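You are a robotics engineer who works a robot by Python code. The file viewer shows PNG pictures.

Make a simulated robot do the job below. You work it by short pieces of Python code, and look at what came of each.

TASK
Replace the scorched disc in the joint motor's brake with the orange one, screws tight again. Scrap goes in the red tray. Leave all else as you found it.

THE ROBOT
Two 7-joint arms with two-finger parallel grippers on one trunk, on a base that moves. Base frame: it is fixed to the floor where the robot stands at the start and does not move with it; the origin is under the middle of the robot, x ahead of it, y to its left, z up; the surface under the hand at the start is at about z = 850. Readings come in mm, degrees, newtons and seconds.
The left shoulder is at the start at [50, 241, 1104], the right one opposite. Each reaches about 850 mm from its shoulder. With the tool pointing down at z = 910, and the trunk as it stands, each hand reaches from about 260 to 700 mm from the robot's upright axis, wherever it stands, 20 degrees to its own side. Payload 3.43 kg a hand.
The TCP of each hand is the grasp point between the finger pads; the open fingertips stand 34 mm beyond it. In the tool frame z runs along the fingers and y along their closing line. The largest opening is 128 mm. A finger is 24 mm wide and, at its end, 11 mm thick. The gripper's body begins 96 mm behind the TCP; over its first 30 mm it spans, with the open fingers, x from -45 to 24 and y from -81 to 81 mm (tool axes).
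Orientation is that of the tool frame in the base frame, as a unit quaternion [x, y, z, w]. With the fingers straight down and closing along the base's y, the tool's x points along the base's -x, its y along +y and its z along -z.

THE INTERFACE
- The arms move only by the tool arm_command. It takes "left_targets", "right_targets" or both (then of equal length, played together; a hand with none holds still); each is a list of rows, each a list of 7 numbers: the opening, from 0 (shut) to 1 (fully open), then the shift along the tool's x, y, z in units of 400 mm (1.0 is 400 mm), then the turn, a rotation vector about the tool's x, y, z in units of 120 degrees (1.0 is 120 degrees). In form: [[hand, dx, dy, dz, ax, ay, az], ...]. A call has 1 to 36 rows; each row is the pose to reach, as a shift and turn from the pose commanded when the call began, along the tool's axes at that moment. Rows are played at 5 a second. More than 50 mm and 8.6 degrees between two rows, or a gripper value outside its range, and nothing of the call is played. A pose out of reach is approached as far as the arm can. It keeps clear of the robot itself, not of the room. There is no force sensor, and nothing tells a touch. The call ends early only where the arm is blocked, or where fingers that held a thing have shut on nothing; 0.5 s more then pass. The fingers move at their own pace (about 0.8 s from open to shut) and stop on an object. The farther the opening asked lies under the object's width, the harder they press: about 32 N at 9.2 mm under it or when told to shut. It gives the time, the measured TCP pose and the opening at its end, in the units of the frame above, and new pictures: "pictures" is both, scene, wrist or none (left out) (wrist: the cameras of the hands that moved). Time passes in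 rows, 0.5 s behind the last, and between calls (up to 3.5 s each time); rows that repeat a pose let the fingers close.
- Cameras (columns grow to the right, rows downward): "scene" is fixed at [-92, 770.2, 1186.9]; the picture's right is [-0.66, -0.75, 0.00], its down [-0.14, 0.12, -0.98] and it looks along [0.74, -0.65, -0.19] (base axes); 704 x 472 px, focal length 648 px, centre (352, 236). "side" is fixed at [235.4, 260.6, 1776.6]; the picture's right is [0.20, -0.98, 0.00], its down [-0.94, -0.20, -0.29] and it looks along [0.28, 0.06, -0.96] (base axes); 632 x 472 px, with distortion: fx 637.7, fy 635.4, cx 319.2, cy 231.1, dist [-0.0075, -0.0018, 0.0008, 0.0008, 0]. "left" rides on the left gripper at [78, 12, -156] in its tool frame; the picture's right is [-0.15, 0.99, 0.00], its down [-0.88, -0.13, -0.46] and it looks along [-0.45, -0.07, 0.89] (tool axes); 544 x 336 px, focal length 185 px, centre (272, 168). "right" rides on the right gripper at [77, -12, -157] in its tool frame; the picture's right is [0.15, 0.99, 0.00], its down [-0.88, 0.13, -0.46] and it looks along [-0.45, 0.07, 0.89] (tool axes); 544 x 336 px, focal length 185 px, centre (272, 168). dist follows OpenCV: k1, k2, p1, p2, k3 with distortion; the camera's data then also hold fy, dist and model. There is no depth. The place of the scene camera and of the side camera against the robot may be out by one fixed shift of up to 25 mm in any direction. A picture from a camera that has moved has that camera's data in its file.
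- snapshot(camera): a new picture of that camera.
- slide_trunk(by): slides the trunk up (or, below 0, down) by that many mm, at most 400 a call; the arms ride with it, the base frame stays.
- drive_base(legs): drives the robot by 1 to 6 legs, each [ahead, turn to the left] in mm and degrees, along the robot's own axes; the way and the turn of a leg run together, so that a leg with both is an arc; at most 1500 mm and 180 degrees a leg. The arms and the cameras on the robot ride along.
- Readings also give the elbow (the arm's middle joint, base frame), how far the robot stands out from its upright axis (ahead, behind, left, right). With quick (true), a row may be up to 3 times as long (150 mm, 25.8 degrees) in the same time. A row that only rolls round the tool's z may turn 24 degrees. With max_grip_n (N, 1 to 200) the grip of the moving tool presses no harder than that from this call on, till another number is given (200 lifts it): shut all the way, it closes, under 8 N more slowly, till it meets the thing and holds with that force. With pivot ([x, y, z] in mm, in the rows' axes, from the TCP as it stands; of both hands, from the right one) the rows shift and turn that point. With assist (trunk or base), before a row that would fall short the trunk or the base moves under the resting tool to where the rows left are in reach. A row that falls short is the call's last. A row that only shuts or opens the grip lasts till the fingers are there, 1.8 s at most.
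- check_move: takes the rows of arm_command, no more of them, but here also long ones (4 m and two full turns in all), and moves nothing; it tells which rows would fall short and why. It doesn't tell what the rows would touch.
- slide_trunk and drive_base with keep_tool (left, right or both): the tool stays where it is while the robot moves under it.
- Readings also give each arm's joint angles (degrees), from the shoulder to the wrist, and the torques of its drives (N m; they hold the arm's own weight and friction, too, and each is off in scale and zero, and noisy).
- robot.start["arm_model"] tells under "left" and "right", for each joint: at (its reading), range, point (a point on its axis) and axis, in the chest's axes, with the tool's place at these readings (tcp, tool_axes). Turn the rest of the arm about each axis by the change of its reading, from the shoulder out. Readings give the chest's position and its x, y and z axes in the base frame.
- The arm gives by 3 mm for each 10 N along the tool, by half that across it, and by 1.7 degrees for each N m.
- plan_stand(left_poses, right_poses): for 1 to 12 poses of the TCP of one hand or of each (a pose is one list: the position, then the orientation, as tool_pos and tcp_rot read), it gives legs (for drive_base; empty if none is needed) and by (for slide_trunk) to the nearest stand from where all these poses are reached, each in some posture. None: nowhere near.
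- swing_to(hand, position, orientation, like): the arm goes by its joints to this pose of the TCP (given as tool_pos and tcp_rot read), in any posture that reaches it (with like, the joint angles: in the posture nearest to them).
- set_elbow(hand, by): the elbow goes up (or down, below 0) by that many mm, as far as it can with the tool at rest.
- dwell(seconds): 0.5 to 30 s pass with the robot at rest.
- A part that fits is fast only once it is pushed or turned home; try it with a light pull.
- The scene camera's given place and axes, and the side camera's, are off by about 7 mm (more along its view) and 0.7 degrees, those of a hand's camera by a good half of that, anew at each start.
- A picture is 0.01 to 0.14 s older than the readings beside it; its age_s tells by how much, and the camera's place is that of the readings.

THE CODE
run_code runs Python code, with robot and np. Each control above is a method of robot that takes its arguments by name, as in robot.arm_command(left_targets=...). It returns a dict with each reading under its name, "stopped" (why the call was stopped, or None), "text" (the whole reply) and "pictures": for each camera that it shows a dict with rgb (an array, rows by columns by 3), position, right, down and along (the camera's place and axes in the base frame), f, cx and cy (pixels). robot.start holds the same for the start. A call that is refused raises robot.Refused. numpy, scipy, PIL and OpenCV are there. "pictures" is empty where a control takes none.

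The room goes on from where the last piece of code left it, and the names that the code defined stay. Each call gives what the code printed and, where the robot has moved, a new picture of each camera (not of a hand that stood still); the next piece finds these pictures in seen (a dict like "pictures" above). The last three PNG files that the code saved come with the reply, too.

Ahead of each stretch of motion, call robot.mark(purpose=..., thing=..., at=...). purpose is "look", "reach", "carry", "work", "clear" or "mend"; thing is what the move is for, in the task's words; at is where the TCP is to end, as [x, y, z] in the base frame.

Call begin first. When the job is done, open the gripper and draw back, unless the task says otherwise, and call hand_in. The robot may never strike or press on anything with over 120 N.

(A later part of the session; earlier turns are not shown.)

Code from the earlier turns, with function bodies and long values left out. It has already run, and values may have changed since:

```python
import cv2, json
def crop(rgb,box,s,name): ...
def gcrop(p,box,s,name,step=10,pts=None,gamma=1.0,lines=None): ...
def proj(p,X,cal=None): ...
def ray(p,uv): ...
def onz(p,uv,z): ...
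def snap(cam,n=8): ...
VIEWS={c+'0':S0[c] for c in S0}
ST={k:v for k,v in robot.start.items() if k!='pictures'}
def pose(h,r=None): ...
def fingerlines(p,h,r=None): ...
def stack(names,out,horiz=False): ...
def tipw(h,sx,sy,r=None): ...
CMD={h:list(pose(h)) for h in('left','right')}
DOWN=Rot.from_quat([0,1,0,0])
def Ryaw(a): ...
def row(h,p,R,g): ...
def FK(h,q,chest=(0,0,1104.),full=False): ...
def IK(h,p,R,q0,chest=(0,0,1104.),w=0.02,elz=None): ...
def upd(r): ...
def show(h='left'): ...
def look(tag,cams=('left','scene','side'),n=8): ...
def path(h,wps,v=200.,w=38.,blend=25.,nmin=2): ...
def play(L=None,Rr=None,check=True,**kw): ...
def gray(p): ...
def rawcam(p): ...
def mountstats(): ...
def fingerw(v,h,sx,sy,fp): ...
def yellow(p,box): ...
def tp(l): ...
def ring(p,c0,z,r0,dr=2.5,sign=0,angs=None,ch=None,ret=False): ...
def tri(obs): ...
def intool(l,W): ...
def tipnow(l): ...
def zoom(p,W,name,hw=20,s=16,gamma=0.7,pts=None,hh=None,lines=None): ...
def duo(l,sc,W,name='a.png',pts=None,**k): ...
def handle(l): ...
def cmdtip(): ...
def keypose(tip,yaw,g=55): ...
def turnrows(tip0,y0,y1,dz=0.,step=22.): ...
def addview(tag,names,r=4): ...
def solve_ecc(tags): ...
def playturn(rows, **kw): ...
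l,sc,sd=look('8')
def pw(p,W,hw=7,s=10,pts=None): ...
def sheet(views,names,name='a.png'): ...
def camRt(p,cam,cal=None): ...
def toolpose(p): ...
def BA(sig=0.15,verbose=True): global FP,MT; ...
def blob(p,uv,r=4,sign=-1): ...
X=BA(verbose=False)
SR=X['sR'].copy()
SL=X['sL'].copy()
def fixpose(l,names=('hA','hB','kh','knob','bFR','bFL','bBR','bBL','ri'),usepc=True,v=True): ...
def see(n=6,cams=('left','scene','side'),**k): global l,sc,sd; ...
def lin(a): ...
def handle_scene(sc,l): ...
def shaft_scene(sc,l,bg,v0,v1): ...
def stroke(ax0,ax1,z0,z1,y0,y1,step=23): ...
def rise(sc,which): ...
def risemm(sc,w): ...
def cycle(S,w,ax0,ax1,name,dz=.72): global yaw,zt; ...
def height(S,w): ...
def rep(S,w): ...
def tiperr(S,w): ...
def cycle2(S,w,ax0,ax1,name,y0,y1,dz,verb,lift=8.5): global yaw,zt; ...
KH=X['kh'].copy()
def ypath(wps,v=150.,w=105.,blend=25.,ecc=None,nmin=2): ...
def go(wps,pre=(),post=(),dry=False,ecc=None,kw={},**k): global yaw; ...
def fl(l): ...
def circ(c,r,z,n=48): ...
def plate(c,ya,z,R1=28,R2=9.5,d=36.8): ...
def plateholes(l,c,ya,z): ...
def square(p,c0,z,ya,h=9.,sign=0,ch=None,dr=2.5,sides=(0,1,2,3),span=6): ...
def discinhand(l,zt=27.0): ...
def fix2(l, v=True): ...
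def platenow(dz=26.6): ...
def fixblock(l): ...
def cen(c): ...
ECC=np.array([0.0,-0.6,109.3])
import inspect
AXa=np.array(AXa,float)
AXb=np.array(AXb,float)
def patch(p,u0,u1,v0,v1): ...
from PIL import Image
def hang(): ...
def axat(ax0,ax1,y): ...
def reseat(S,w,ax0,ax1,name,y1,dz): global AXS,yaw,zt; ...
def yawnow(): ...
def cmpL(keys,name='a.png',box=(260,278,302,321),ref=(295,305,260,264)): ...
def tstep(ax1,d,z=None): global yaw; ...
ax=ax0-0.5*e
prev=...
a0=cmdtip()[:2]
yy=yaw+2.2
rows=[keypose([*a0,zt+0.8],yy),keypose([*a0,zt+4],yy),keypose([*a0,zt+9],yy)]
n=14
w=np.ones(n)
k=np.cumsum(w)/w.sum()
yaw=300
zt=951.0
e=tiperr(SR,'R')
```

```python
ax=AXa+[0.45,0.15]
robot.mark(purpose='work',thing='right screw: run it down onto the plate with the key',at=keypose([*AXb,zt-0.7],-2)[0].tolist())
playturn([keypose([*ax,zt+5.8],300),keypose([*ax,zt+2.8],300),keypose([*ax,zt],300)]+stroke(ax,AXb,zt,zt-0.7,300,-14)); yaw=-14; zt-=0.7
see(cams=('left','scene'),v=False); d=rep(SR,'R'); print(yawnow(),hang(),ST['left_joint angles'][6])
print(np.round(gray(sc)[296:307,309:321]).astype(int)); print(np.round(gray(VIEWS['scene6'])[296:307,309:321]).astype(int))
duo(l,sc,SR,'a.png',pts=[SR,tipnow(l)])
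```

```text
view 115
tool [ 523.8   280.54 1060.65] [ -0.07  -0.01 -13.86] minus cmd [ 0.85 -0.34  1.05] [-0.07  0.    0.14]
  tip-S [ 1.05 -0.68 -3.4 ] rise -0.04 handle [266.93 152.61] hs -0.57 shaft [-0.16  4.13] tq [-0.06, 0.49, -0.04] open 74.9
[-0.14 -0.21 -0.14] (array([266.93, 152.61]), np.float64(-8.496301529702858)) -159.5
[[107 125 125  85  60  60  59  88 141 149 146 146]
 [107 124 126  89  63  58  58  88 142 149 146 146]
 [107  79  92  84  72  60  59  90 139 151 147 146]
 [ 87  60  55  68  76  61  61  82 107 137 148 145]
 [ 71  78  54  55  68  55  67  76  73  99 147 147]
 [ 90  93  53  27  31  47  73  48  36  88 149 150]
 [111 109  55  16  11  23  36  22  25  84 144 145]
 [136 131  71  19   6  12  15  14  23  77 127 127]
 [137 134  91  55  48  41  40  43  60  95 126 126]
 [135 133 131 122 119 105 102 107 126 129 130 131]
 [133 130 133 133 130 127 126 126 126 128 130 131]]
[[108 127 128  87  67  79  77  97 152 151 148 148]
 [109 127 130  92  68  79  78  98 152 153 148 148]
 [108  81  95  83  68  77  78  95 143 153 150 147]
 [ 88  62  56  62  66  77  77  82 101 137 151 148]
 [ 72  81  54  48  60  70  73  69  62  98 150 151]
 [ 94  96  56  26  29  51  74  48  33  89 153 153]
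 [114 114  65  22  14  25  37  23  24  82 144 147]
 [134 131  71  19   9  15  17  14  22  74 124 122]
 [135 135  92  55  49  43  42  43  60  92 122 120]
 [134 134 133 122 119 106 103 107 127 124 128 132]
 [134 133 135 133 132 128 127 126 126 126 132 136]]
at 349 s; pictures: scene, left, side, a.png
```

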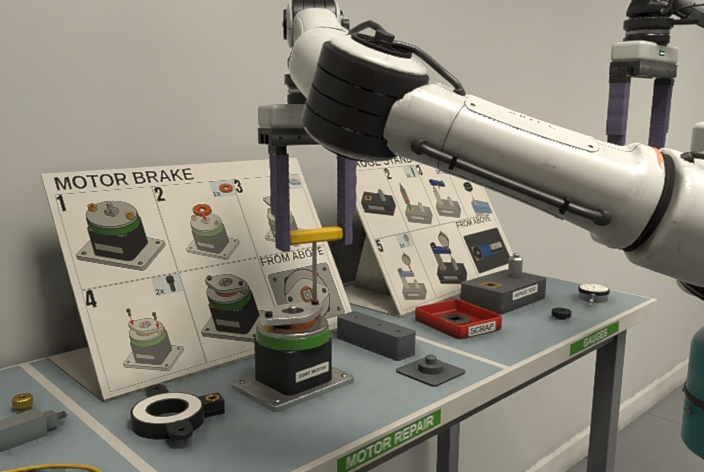

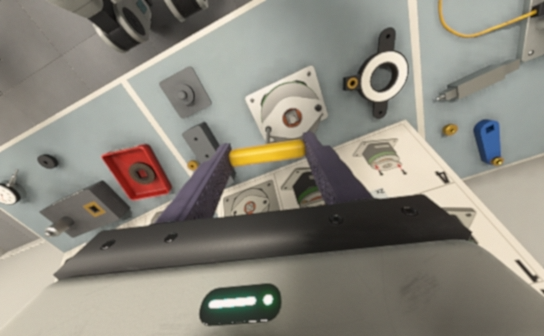

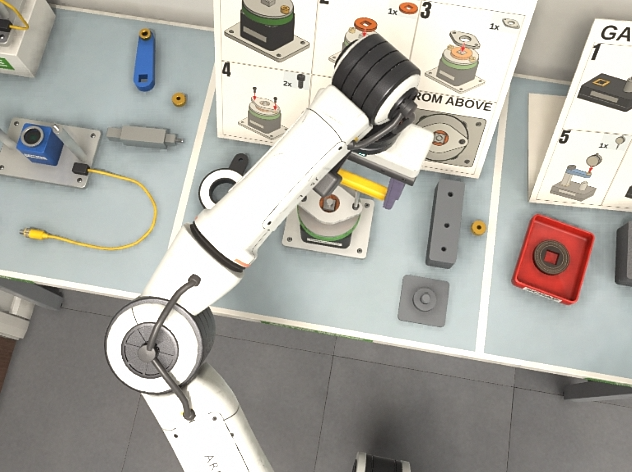

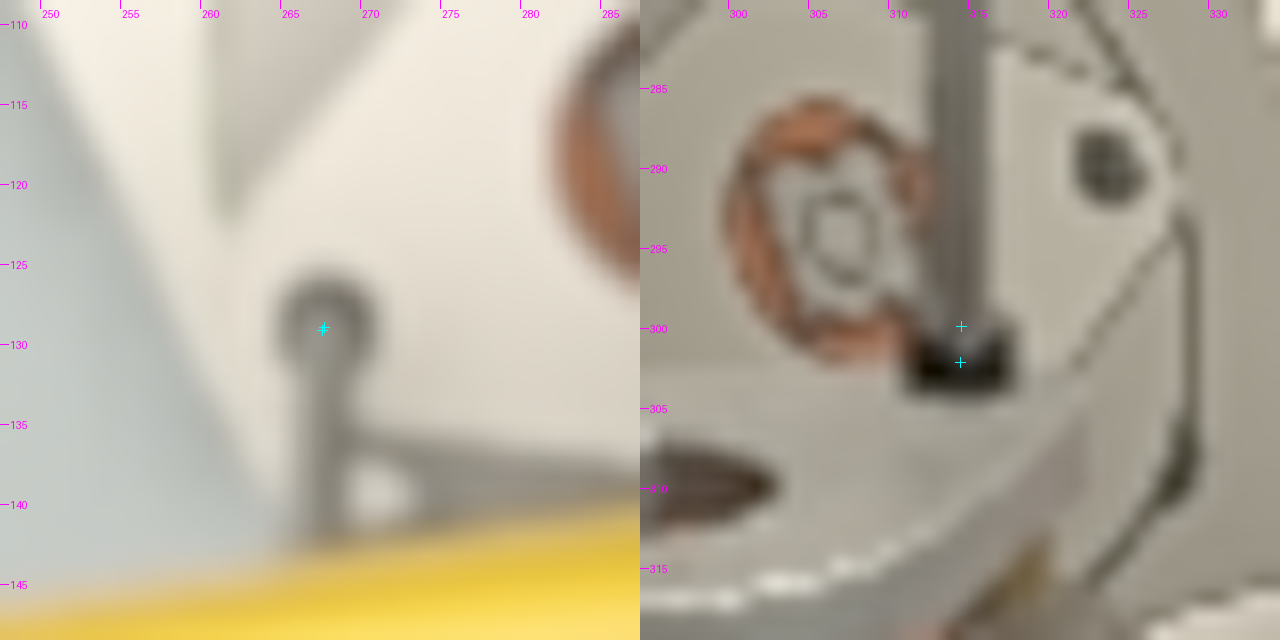

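```python
ax1=cmdtip()[:2]; ax0=np.array([522.7,280.35]); y0=107
robot.mark(purpose='work',thing='right screw: reset the key to tighten',at=keypose([*ax0,zt+7.3],y0)[0].tolist())
playturn([keypose([*ax1,zt+3],yaw),keypose([*ax1,zt+8.5],yaw)]+stroke(ax1,ax0,zt+8.5,zt+8.5,yaw,y0)+[keypose([*ax0,zt+7.3],y0)]); yaw=y0
see(cams=('left','scene'),v=False); rep(SR,'R'); e=(tipnow(l)-SR)[:2]-[0.4,0.1]; print('err',e,tiperr(SR,'R'),zt)
duo(l,sc,SR,'b.png',pts=[SR,tipnow(l)])
if np.linalg.norm(e)<1.6:
    ax=ax0-0.7*e; AXS=ax.copy()
    robot.mark(purpose='work',thing='right screw: tighten with the key',at=keypose([*AXb,zt],22)[0].tolist())
    playturn([keypose([*ax,zt+5.8],yaw),keypose([*ax,zt+2.8],yaw),keypose([*ax,zt],yaw)]+stroke(ax,0.5*(ax+AXb),zt,zt,yaw,24,step=13)); yaw=24
    see(cams=('left','scene'),v=False); d=rep(SR,'R'); print(yawnow(),hang(),ST['left_joint angles'][6])
    duo(l,sc,SR,'a.png',pts=[SR,tipnow(l)])
```

```text
view 116
tool [ 520.84  280.29 1066.61] [ -0.15  -0.16 107.04] minus cmd [-1.29  0.11 -0.29] [ 0.03 -0.19  0.04]
  tip-S [-1.06 -0.11  2.55] rise 0.49 handle [265.74 152.99] hs 0.40 shaft [0.04 4.07] tq [-0.04, -0.02, 0.0] open 74.9
err [-1.46 -0.21] [-1.08 -0.14] 950.3
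view 117
tool [ 523.35  280.88 1060.79] [-0.14 -0.12 24.74] minus cmd [ 0.33 -0.07  1.19] [-0.11 -0.14  0.74]
  tip-S [ 1.18 -0.36 -3.26] rise 0.01 handle [267.47 152.44] hs -2.49 shaft [0.16 3.91] tq [-0.03, 0.55, -0.22] open 74.9
[-0.09 -0.14  0.6 ] (array([267.46, 152.44]), np.float64(-8.92292021012165)) -121.4
at 354 s; pictures: scene, left, side, b.png, a.png
```

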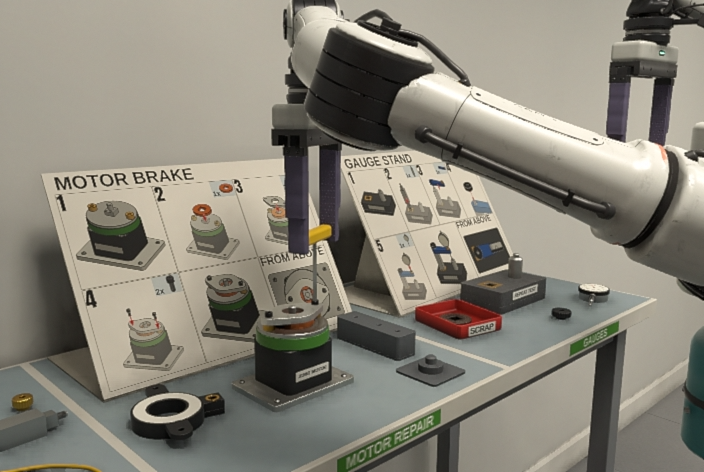

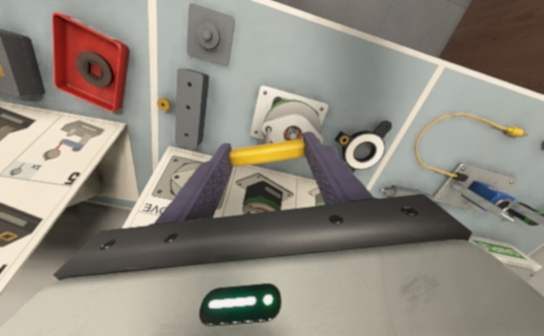

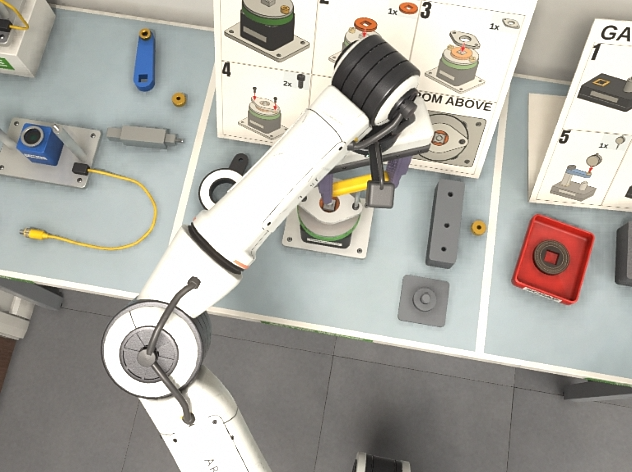

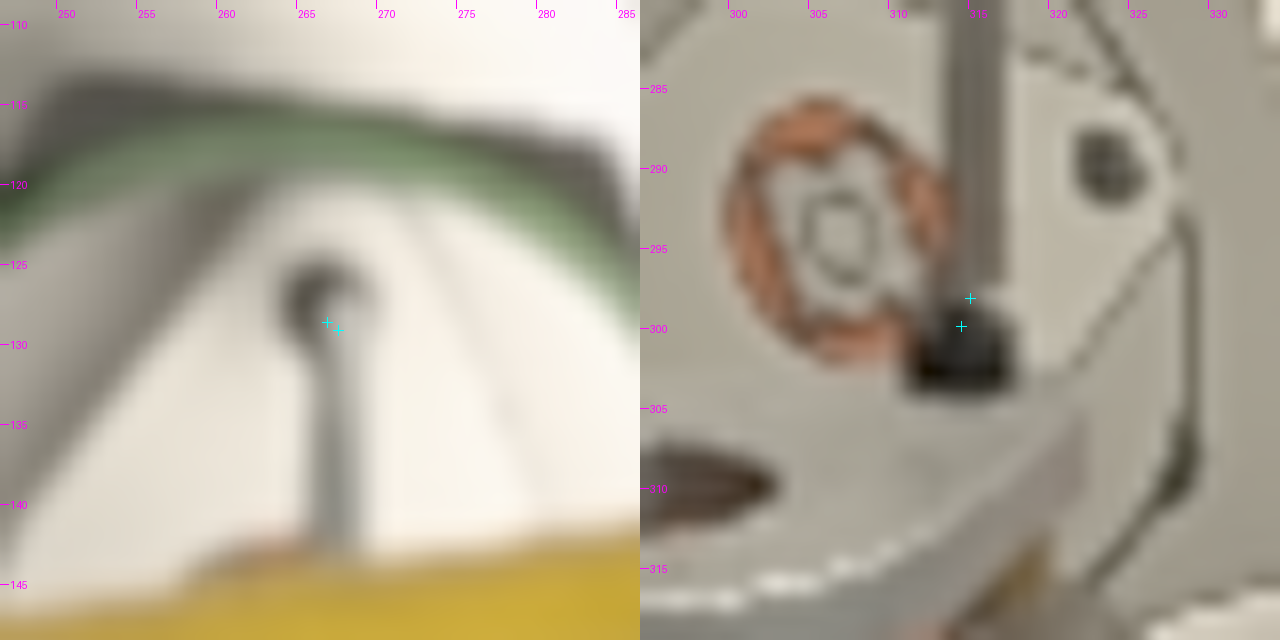

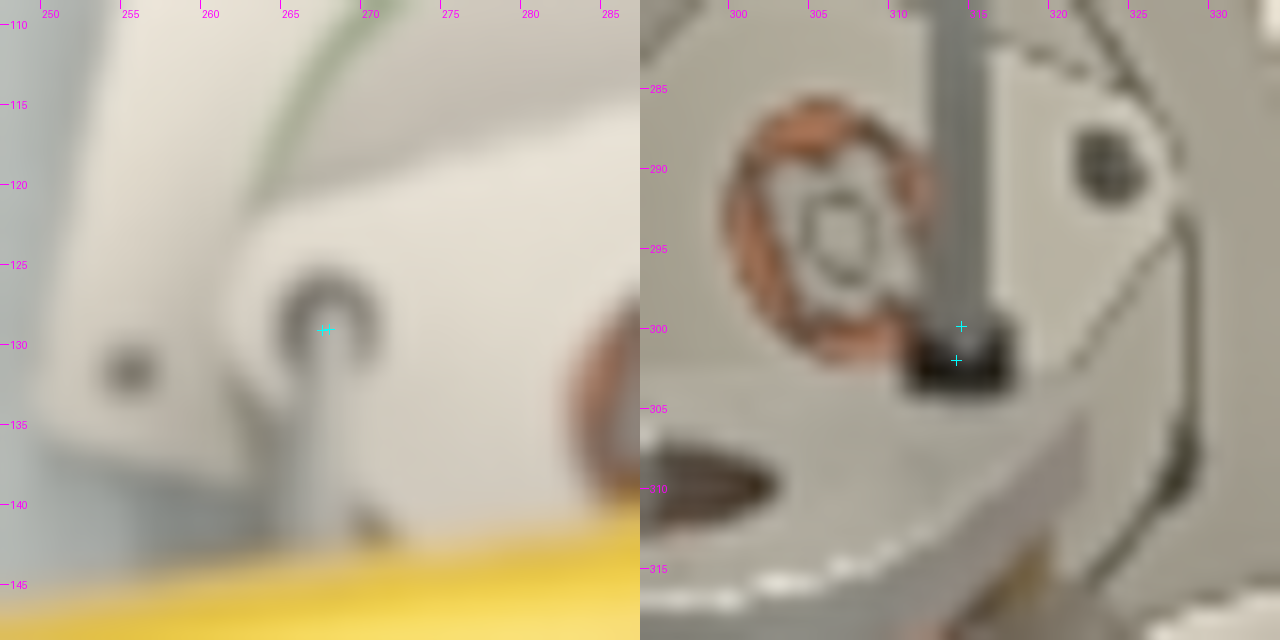

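```python
print([x for x in ST['text'].split('\n') if 'allow' in x])
a0=cmdtip()[:2]
playturn(stroke(a0,AXb,zt,zt,yaw,2,step=12)); yaw=2
print(ST['left_joint torques'][4:],yawnow(),hang(),ST['left_joint angles'][6],[x for x in ST['text'].split('\n') if 'allow' in x])
if -0.55<ST['left_joint torques'][6]<-0.3:
    playturn(stroke(AXb,AXb,zt,zt,yaw,-23,step=13)); yaw=-23
    print(ST['left_joint torques'][4:],yawnow(),hang(),ST['left_joint angles'][6],[x for x in ST['text'].split('\n') if 'allow' in x])
see(cams=('left','scene'),v=False); d=rep(SR,'R')
```

```text
["left joints allow a turn about the tool's z of: [50.0, -300.0]"]
[-0.02, 0.66, -0.37] [-0.23 -0.23  1.21] (array([267.06, 152.6 ]), np.float64(-8.436370481184134)) -142.4 ["left joints allow a turn about the tool's z of: [30.0, -330.0]"]
[-0.03, 0.6, -0.63] [-0.05 -0.22  1.68] (array([266.95, 152.68]), np.float64(-8.385676755257169)) -166.7 ["left joints allow a turn about the tool's z of: [0.0, -350.0]"]
view 118
tool [ 523.84  280.54 1060.89] [ -0.06  -0.01 -21.21] minus cmd [ 0.81 -0.31  1.29] [-0.06  0.    1.79]
  tip-S [ 1.04 -0.67 -3.16] rise -0.02 handle [266.96 152.68] hs -0.18 shaft [-0.09  3.89] tq [-0.03, 0.6, -0.63] open 74.9
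at 356 s; pictures: scene, left, side
```

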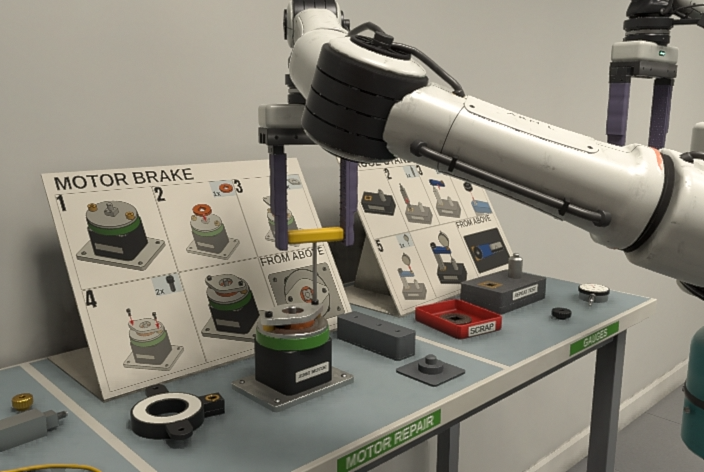

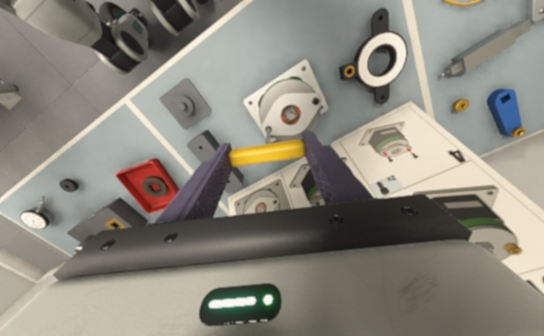

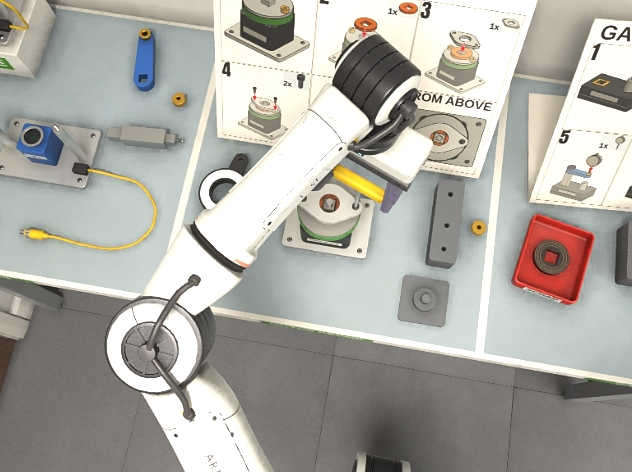

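```python
ax1=cmdtip()[:2]; ax0=np.array([523.1,280.3]); y0=39.5; yy=yaw+1.8
robot.mark(purpose='work',thing='right screw: reset the key for the last pull',at=keypose([*ax0,zt+7.3],y0)[0].tolist())
playturn([keypose([*ax1,zt+0.8],yy),keypose([*ax1,zt+4],yy),keypose([*ax1,zt+8.5],yy)]+stroke(ax1,ax0,zt+8.5,zt+7.3,yy,y0)); yaw=y0
see(cams=('left','scene'),v=False); rep(SR,'R'); e=(tipnow(l)-SR)[:2]-[0.6,-0.15]; print('err',e,tiperr(SR,'R'),zt)
duo(l,sc,SR,'b.png',pts=[SR,tipnow(l)])
if np.linalg.norm(e)<1.8:
    ax=ax0-0.8*e
    robot.mark(purpose='work',thing='right screw: tighten with the key',at=keypose([*ax0,zt],16)[0].tolist())
    playturn([keypose([*ax,zt+5.8],yaw),keypose([*ax,zt+2.8],yaw),keypose([*ax,zt],yaw)])
    see(cams=('left','scene'),v=False); d=rep(SR,'R')
    if d[2]<-1.8:
        playturn(stroke(ax,ax0,zt,zt,yaw,16,step=10)); yaw=16
        see(cams=('left','scene'),v=False); d=rep(SR,'R'); print(yawnow(),hang(),ST['left_joint angles'][6])
    duo(l,sc,SR,'a.png',pts=[SR,tipnow(l)])
```

```text
view 119
tool [ 522.59  281.89 1066.66] [ 0.15  0.16 39.6 ] minus cmd [-0.13  1.13 -0.24] [0.09 0.19 0.1 ]
  tip-S [-0.13  1.1   2.6 ] rise -0.03 handle [266.68 152.6 ] hs -3.55 shaft [-0.03  3.76] tq [0.02, 0.09, 0.02] open 74.9
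err [-0.73  1.25] [-0.11  1.11] 950.3
view 120
tool [ 523.23  280.12 1063.22] [ 0.16 -0.28 39.4 ] minus cmd [-0.07  0.36  3.62] [ 0.24 -0.2  -0.1 ]
  tip-S [ 1.27 -0.39 -0.84] rise -0.03 handle [266.74 152.61] hs -3.71 shaft [0.02 3.76] tq [0.45, -0.06, 0.08] open 74.9
at 358 s; pictures: scene, left, side, b.png, a.png
```

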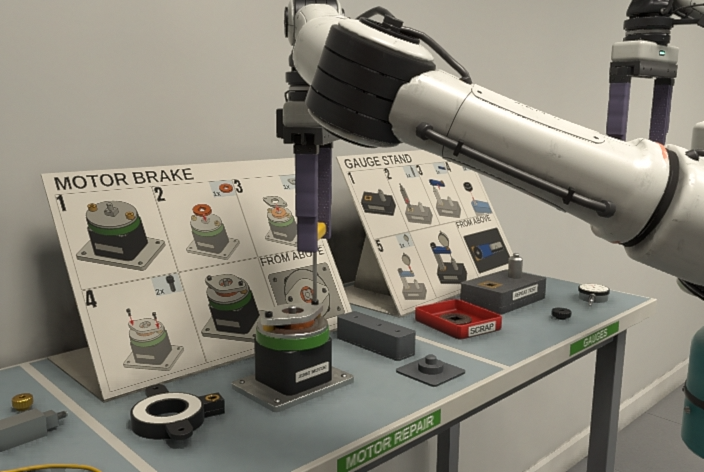

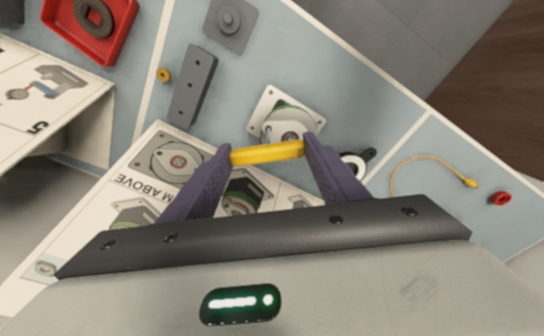

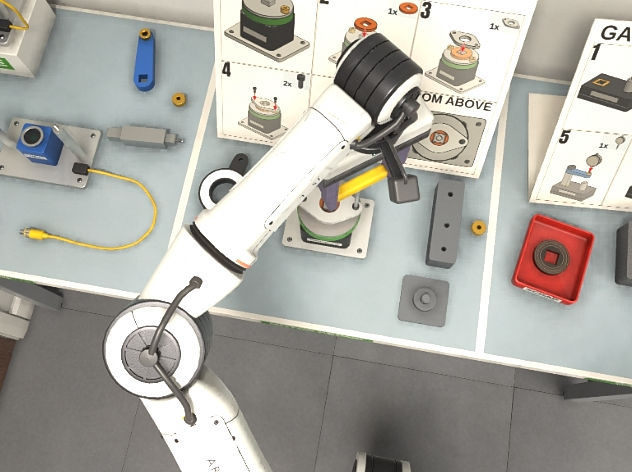

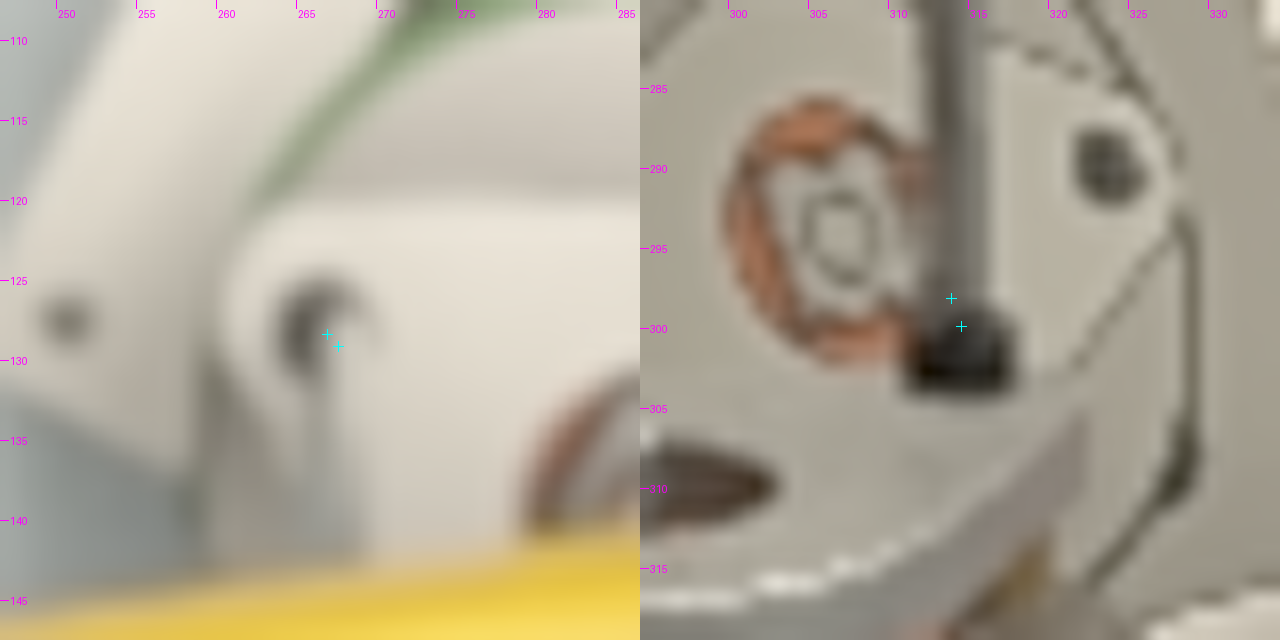

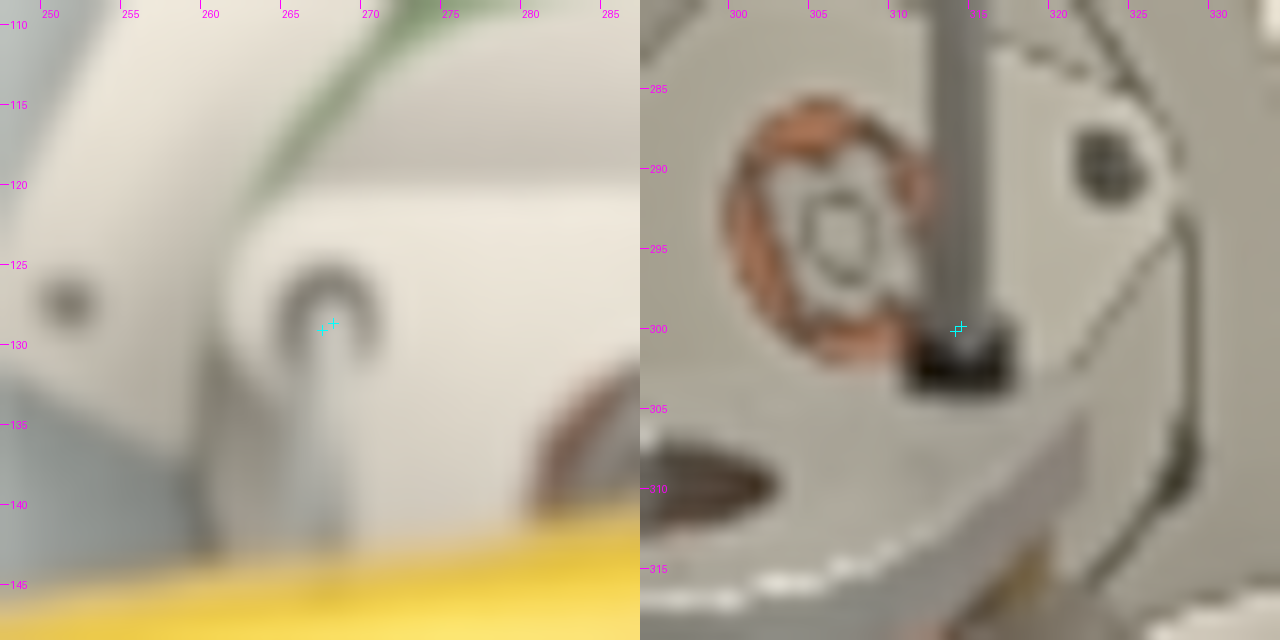

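```python
robot.mark(purpose='mend',thing='hex key: find the hexagon of the right screw',at=keypose([*ax0,zt],45.5)[0].tolist())
axm=np.array([523.2,279.9])
playturn(stroke(ax,axm,zt,zt,yaw,45.5)); yaw=45.5
see(cams=('left','scene'),v=False); d=rep(SR,'R'); print(yawnow())
if d[2]<-2.0:
    robot.mark(purpose='work',thing='right screw: tighten with the key',at=keypose([*ax0,zt],17)[0].tolist())
    playturn(stroke(axm,ax0,zt,zt,yaw,17,step=10)); yaw=17
    see(cams=('left','scene'),v=False); d=rep(SR,'R'); print(yawnow(),hang(),ST['left_joint angles'][6])
duo(l,sc,SR,'a.png',pts=[SR,tipnow(l)])
```

```text
view 121
Traceback (most recent call last):
  File "code105", line 4, in <module>
    see(cams=('left','scene'),v=False); d=rep(SR,'R'); print(yawnow())
    ~~~^^^^^^^^^^^^^^^^^^^^^^^^^^^^^^^
  File "code25", line 36, in see
    print('view',NV[0]); fixpose(l,**k); tp(l)
                         ~~~~~~~^^^^^^^
  File "code25", line 24, in fixpose
    c,r0,e=ring(l,X['pc'],X['pc'][2],13.3,sign=1)
           ~~~~^^^^^^^^^^^^^^^^^^^^^^^^^^^^^^^^^^
  File "code16", line 14, in ring
    pr=map_coordinates(g[y0:y1,x0:x1],[uv[:,1]-y0,uv[:,0]-x0],order=3,mode='nearest'); d=np.gradient(pr); d=np.abs(d) if sign==0 else d*sign
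ValueError: can't extend empty axis 0 using modes other than 'constant' or 'empty'
at 359 s; pictures: scene, left, side
```

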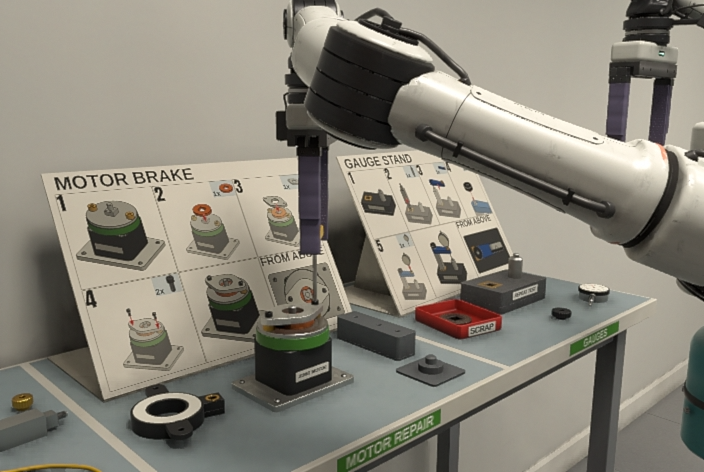

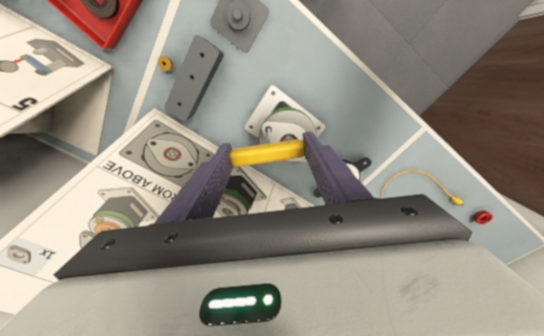

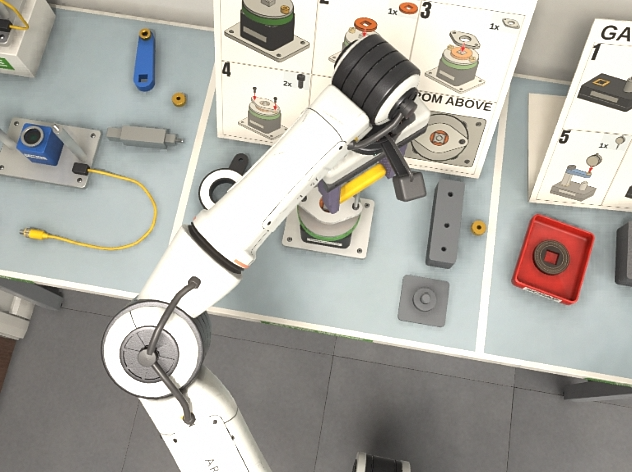

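```python
print(ST['text'][:260],yaw,yawnow())
try:
    see(cams=('left','scene'),v=False,usepc=False); d=rep(SR,'R')
except Exception as ex: print('fail',ex)
a=VIEWS['scene120']; b=snap('scene',6)
ims=[cv2.resize(np.asarray(p['rgb'])[215:310,290:345].astype(np.uint8),None,fx=8,fy=8,interpolation=cv2.INTER_CUBIC) for p in (a,b,VIEWS['scene117'])]
Image.fromarray(np.hstack(ims)).save('a.png')
```

```text
clock: 359.0
left_tool_pos: [524.0, 281.0, 1060.9]
left_tcp_rot: [-0.384, 0.923, -0.002, 0.001]
left_opening: 74.9
left_joint angles: [117.9, 40.4, -99.8, 73.9, -71.8, 103.8, -100.9]
left_joint torques: [8.89, -2.86, 3.83, -1.96, 0.23, 0.21, 0.03]
left_elbow:  45.5 [-0.17 -0.19 -0.32]
view 122
tool [ 522.83  280.95 1060.42] [-0.23 -0.1  45.15] minus cmd [0.05 0.62 0.82] [-0.16 -0.18 -0.35]
  tip-S [ 0.84 -0.3  -3.63] rise -0.01 handle [266.34 152.66] hs nan shaft [-0.14  3.85] tq [0.23, 0.21, 0.03] open 74.9
at 359 s; pictures: a.png
```

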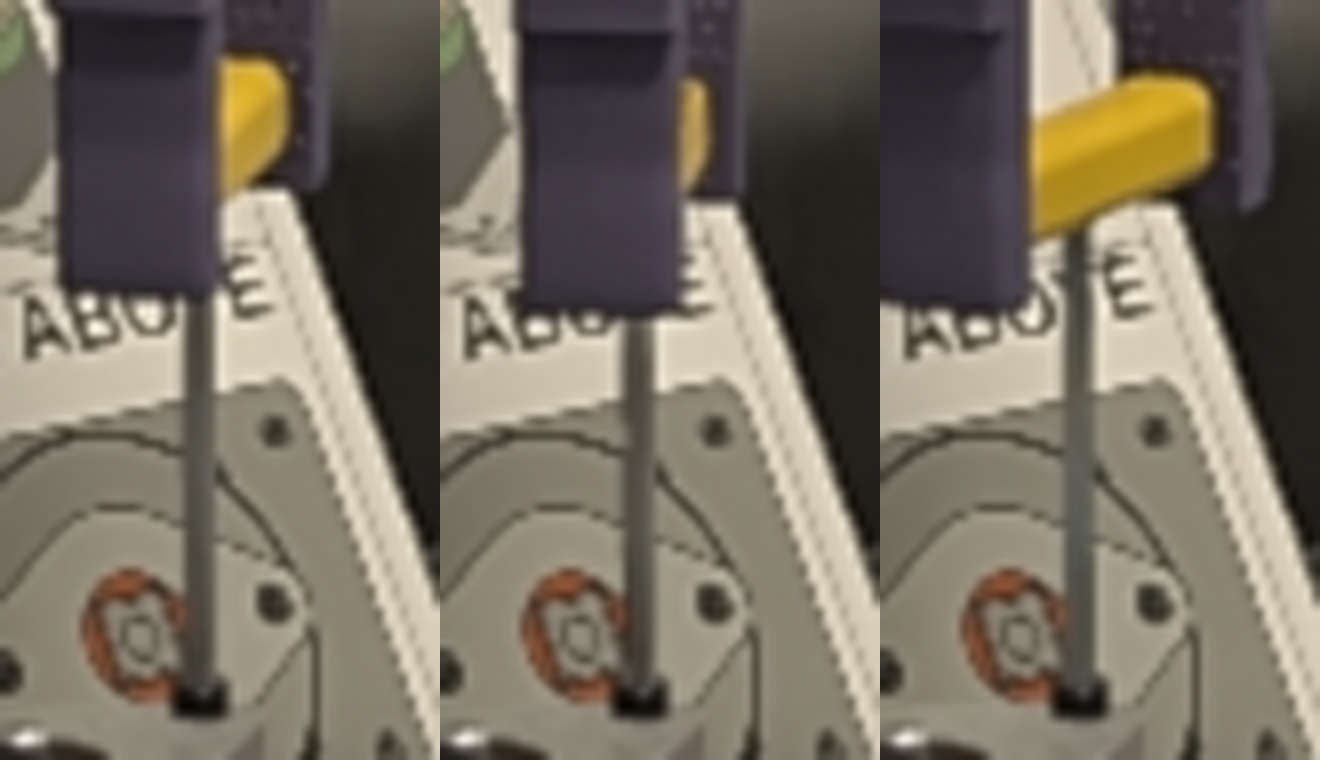

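```python
robot.mark(purpose='work',thing='right screw: tighten with the key',at=keypose([*ax0,zt],16)[0].tolist())
playturn(stroke(axm,ax0,zt,zt,yaw,16,step=10)); yaw=16
print(ST['left_joint torques'][4:],yawnow(),hang())
see(cams=('left','scene'),v=False); d=rep(SR,'R')
duo(l,sc,SR,'a.png',pts=[SR,tipnow(l)])
print(KH)
for k in VIEWS:
    if k.startswith('left'):
        s=VIEWS[k]['st']; p=s['left_tool_pos']
        if abs(p[0]-593)<15 and abs(p[1]-144)<15: print(k,s['clock'],p,s['left_opening'],'cmd',VIEWS[k].get('cmd',[None])[0],s['left_joint angles'][6])
```

```text
[0.19, 0.44, -0.77] [ 0.05 -0.34  1.83] (array([267.33, 152.53]), np.float64(-8.757476555610113))
view 123
tool [ 523.42  280.56 1060.72] [ 0.02 -0.21 18.03] minus cmd [ 0.49 -0.32  1.12] [ 0.05 -0.21  2.03]
  tip-S [ 1.33 -0.4  -3.34] rise -0.03 handle [267.32 152.53] hs -1.67 shaft [0.18 3.86] tq [0.19, 0.44, -0.77] open 74.9
[593.43 144.64 885.27]
left2 8.7 [592.4, 144.6, 1003.9] 95.6 cmd [ 593.03  145.01 1005.  ] -143.1
left3 11.6 [594.1, 145.4, 962.8] 75.1 cmd [594.  145.3 963. ] -142.1
left38 131.2 [593.7, 147.0, 1000.5] 75.0 cmd [ 592.98  146.53 1000.35] -141.9
left39 132.7 [593.3, 146.8, 990.2] 75.0 cmd [592.78 145.23 990.35] -141.0
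left40 133.9 [593.0, 145.5, 963.8] 75.0 cmd [592.78 145.53 963.25] -140.3
left80 229.0 [592.9, 143.3, 993.0] 93.0 cmd [593.47 144.23 993.  ] -141.7
left81 231.5 [592.9, 144.9, 962.8] 75.0 cmd [593.5 144.5 962.3] -140.5
at 360 s; pictures: scene, left, side, a.png
```

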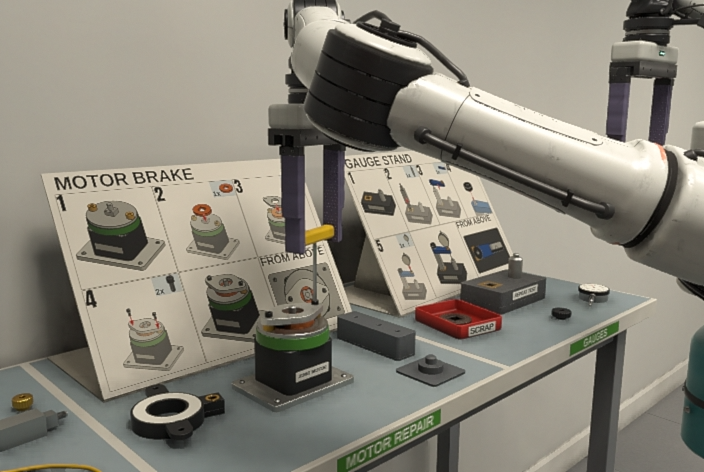

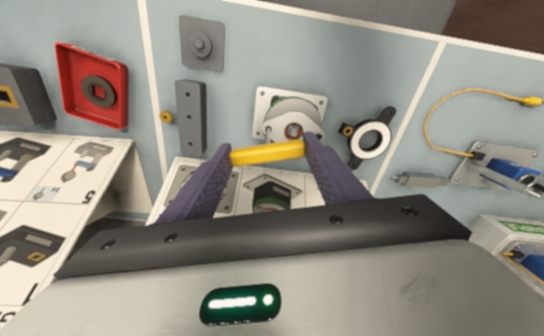

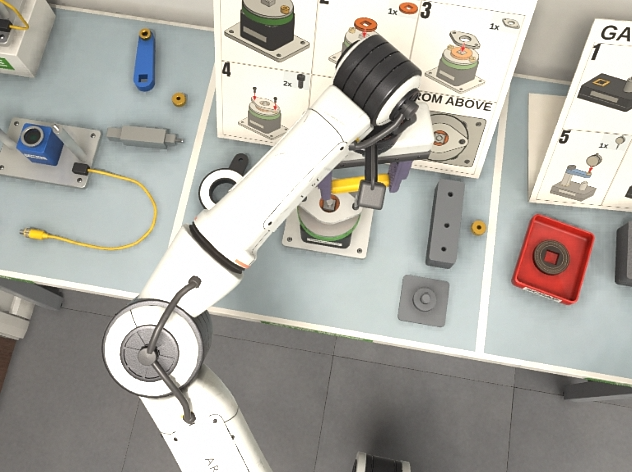

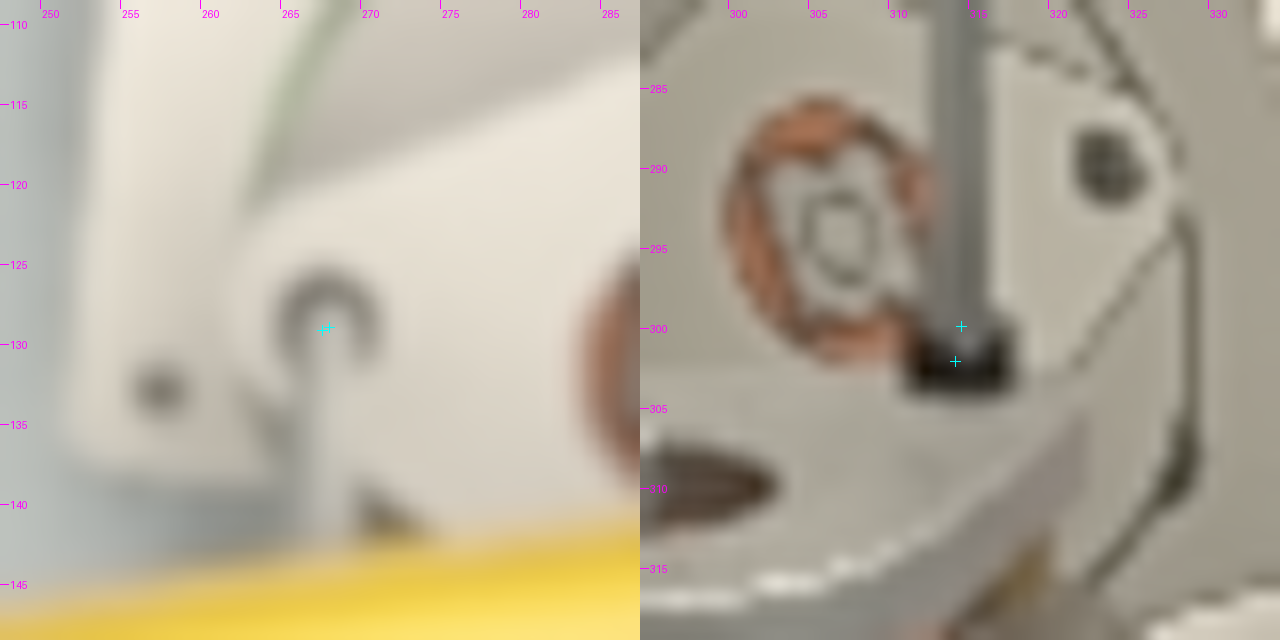

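```python
a0=cmdtip()[:2]; KT=np.array([593.6,144.0])
robot.mark(purpose='carry',thing='hex key back to its block',at=keypose([*KT,853.9],1.6)[0].tolist())
wps=[([*a0,zt+2],19.5,55,15),([*a0,zt+9],19.5,55,40),([*a0,976],17,55,100),([*KT,976],1.6,55,170),([*KT,891],1.6,55,130)]
go(wps,ecc=ECC,blend=40,dry=True)
go(wps,ecc=ECC,blend=40)
see(usepc=False,names=('hA','hB','knob')); print('tip-KH',tipnow(l)-KH,hang())
duo(l,sc,KH,'a.png',pts=[KH,tipnow(l)])
duo(VIEWS['left39'],VIEWS['scene39'],KH,'b.png',pts=[KH])
```

```text
[523.1  280.3  950.99] 17.2 55.0
[523.1  280.3  954.38] 19.5 55.0
[523.1 280.3 965.5] 18.6 55.0
[529.26 268.39 975.99] 15.7 55.0
[543.68 240.51 976.  ] 12.5 55.0
[558.11 212.62 976.  ] 9.4 55.0
[572.53 184.73 976.  ] 6.2 55.0
[585.09 160.46 972.88] 3.1 55.0
[592.07 146.95 960.5 ] 1.6 55.0
[593.6  144.   939.03] 1.6 55.0
[593.6  144.   915.01] 1.6 55.0
[593.6 144.  897. ] 1.6 55.0
[593.6 144.  891. ] 1.6 55.0
STOPPED stopped in row 7 (left hand): the held thing left the tool; the commanded pose is now the measured one
clock: 361.7
left_tool_pos: [565.1, 199.2, 1085.7]
left_tcp_rot: [-0.07, 0.998, 0.002, -0.003]
left_opening: 55.0
left_joint angles: [115.3, 22.2, -95.8, 54.4, -72.8, 107.0, -138.5]
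left_joint torques: [11.06, 0.29, 3.78, -1.9, -0.05, 0.01, 0.04]
left_elbow: [318.0, 339.6, 1230.5]
right_tool_pos: [350.7, -221.8, 1150.9]
right_tcp_rot: [-0.001, 1.0, 0.0, -0.001]
right_opening: 128.2
right_joint angles: [139.7, 47.2, -98.4, 102.6, -49.9, 109.6, -119.9]
right_joint torques: [8.53, -3.92, 6.01, -3.98, 0.01, -0.02, -0.08]
right_elbow: [196.6, -454.1, 1275.5]
left joints allow a turn about the tool's z of: [30.0, -320.0]
trunk travel left (down, up): [-277.0, 125.0]
robot x, y, heading: [2.5, 1.8,
t 361.7 stopped stopped in row 7 (left hand): the held thing left the tool; the commanded pose is now the measured one | pos [ 565.1  199.2 1085.7] rot [0.23 0.34 8.02] open 55.0 
  q [115.3, 22.2, -95.8, 54.4, -72.8, 107.0, -138.5] tq [11.06, 0.29, 3.78, -1.9, -0.05, 0.01, 0.04] chest [0.1, -0.9, 1105.3]
view 124
fix ['hA', 'hB', 'knob'] [ 0.07  0.37 -0.13  0.04 -0.   -0.02] rms 0.05
tool [ 564.61  198.57 1085.52] [0.2  0.29 8.03] minus cmd [-28.97  53.97  85.22] [0.2  0.3  6.43]
Traceback (most recent call last):
  File "code108", line 6, in <module>
    see(usepc=False,names=('hA','hB','knob')); print('tip-KH',tipnow(l)-KH,hang())
                                                                           ~~~~^^
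  File "code90", line 2, in hang
    p=snap('left',3); c=yellow(p,(215,125,318,180)); return cen(c)
                        ~~~~~~^^^^^^^^^^^^^^^^^^^^^
  File "code13", line 60, in yellow
    cs,_=cv2.findContours((a>70).astype(np.uint8),cv2.RETR_EXTERNAL,cv2.CHAIN_APPROX_NONE); c=max(cs,key=len)[:,0]
                                                                                              ~~~^^^^^^^^^^^^
ValueError: max() iterable argument is empty
at 362 s; pictures: scene, left, side
```

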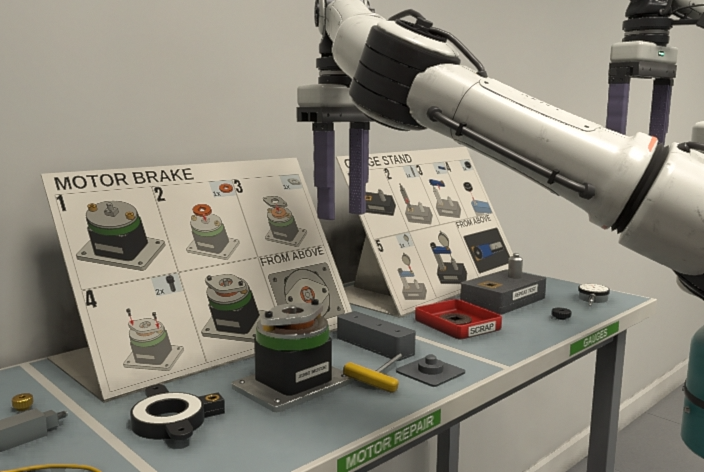

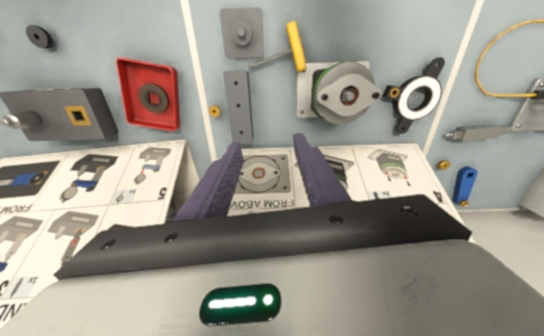

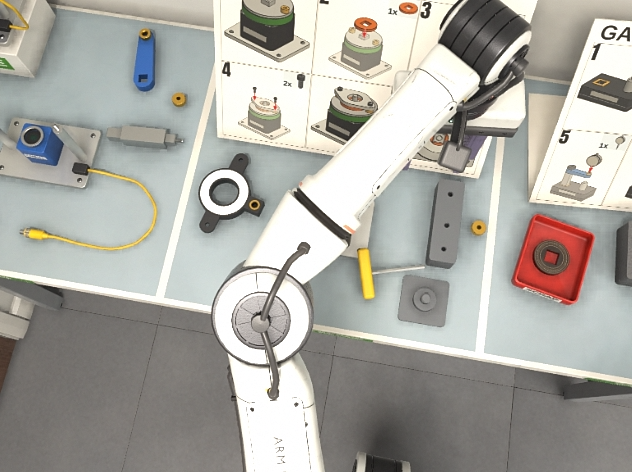

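```python
from scipy.spatial.transform import Rotation as Rot
print(ST['text'])
CMD['left']=[np.array(ST['left_tool_pos'],float),Rot.from_quat(ST['left_tcp_rot'])]; yaw=8.02
see(n=12,usepc=True)
def crop(p,u0,u1,v0,v1,s):
    im=cv2.resize(np.clip(np.asarray(p['rgb'])[v0:v1,u0:u1],0,255).astype(np.uint8),None,fx=s,fy=s,interpolation=cv2.INTER_CUBIC).copy()
    for u in range((u0+9)//10*10,u1,10): x=int((u-u0+.5)*s); cv2.line(im,(x,0),(x,8),(255,0,255),1); cv2.putText(im,str(u),(x+2,18),0,.4,(255,0,255),1)
    for v in range((v0+9)//10*10,v1,10): y=int((v-v0+.5)*s); cv2.line(im,(0,y),(8,y),(255,0,255),1); cv2.putText(im,str(v),(10,y+4),0,.4,(255,0,255),1)
    return im
Image.fromarray(crop(sc,250,440,290,410,7)).save('a.png')
Image.fromarray(crop(sd,330,470,215,330,9)).save('b.png')
Image.fromarray(crop(l,215,395,5,135,7)).save('c.png')
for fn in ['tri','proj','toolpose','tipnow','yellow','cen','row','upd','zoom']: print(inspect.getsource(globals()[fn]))
print({k:np.round(v,1) for k,v in X.items()})
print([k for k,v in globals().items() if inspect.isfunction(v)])
```

```text
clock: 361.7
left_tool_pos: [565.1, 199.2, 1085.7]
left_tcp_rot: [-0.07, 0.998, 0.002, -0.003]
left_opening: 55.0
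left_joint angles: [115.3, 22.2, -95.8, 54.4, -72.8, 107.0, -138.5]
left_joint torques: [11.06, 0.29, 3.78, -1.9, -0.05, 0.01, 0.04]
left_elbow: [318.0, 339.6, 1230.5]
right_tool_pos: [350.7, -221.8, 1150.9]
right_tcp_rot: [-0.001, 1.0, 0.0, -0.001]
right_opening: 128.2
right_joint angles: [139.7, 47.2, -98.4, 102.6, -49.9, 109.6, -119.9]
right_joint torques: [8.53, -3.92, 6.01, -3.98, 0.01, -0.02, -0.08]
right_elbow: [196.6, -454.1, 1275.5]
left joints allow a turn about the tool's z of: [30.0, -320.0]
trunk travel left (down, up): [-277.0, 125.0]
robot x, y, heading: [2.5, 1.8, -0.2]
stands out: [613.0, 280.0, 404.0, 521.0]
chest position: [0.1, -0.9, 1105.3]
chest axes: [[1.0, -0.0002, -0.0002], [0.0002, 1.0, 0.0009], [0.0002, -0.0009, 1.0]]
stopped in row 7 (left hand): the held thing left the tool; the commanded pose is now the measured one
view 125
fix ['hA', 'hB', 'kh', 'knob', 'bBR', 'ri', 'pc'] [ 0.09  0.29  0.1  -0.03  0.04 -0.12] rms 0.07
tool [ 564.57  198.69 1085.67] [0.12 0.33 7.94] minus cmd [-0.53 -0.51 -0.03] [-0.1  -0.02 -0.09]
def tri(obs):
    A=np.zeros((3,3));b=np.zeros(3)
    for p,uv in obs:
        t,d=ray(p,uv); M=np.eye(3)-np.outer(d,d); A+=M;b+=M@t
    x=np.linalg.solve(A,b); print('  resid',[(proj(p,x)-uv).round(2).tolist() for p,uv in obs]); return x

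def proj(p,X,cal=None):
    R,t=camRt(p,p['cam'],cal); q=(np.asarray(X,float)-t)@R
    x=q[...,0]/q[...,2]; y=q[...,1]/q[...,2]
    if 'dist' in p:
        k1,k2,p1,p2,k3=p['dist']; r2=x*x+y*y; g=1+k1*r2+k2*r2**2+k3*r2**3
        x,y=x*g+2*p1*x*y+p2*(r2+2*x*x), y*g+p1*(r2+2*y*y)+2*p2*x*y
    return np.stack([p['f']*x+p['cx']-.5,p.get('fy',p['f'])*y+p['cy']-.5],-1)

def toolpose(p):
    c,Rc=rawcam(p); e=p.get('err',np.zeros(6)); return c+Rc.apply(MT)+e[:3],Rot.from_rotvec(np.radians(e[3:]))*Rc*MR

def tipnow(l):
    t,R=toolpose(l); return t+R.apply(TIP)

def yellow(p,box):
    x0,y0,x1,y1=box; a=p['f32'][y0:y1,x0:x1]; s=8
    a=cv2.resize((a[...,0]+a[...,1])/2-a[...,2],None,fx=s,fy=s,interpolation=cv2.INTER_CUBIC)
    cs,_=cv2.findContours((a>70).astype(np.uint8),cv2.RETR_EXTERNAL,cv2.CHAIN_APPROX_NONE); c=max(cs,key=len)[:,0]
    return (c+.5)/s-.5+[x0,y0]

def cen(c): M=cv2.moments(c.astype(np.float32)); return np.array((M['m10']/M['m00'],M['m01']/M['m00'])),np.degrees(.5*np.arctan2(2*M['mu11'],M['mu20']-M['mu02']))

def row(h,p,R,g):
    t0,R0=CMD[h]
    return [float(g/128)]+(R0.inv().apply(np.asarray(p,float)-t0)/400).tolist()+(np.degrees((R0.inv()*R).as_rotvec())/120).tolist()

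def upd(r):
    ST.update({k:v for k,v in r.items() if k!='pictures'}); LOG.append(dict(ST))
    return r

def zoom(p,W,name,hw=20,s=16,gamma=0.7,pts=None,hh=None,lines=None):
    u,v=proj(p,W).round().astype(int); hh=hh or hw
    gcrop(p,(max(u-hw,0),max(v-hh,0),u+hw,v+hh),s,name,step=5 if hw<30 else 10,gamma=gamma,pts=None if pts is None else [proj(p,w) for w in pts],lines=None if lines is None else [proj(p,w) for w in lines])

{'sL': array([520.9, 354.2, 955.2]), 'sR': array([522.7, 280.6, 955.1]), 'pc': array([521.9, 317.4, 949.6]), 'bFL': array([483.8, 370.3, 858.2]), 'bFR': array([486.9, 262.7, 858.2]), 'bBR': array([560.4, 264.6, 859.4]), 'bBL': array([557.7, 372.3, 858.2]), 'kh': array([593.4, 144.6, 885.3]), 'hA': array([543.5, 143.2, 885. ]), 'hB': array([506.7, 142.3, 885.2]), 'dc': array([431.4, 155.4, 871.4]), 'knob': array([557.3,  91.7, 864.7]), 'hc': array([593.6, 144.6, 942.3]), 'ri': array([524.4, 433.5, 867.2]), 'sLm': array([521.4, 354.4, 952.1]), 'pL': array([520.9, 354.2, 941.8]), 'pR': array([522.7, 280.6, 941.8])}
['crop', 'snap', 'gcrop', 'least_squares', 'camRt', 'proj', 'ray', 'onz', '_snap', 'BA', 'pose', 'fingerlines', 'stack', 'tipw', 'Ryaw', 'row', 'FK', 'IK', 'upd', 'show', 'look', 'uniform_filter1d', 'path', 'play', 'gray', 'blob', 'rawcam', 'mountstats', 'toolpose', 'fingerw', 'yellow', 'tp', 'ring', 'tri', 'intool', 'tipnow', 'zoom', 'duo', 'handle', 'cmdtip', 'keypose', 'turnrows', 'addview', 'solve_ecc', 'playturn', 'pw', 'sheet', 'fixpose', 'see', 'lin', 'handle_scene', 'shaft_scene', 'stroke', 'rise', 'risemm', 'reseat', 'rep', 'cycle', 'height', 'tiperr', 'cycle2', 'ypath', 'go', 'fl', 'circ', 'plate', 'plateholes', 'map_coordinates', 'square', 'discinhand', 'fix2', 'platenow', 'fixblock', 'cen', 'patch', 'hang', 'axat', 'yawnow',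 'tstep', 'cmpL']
at 362 s; pictures: a.png, b.png, c.png
```

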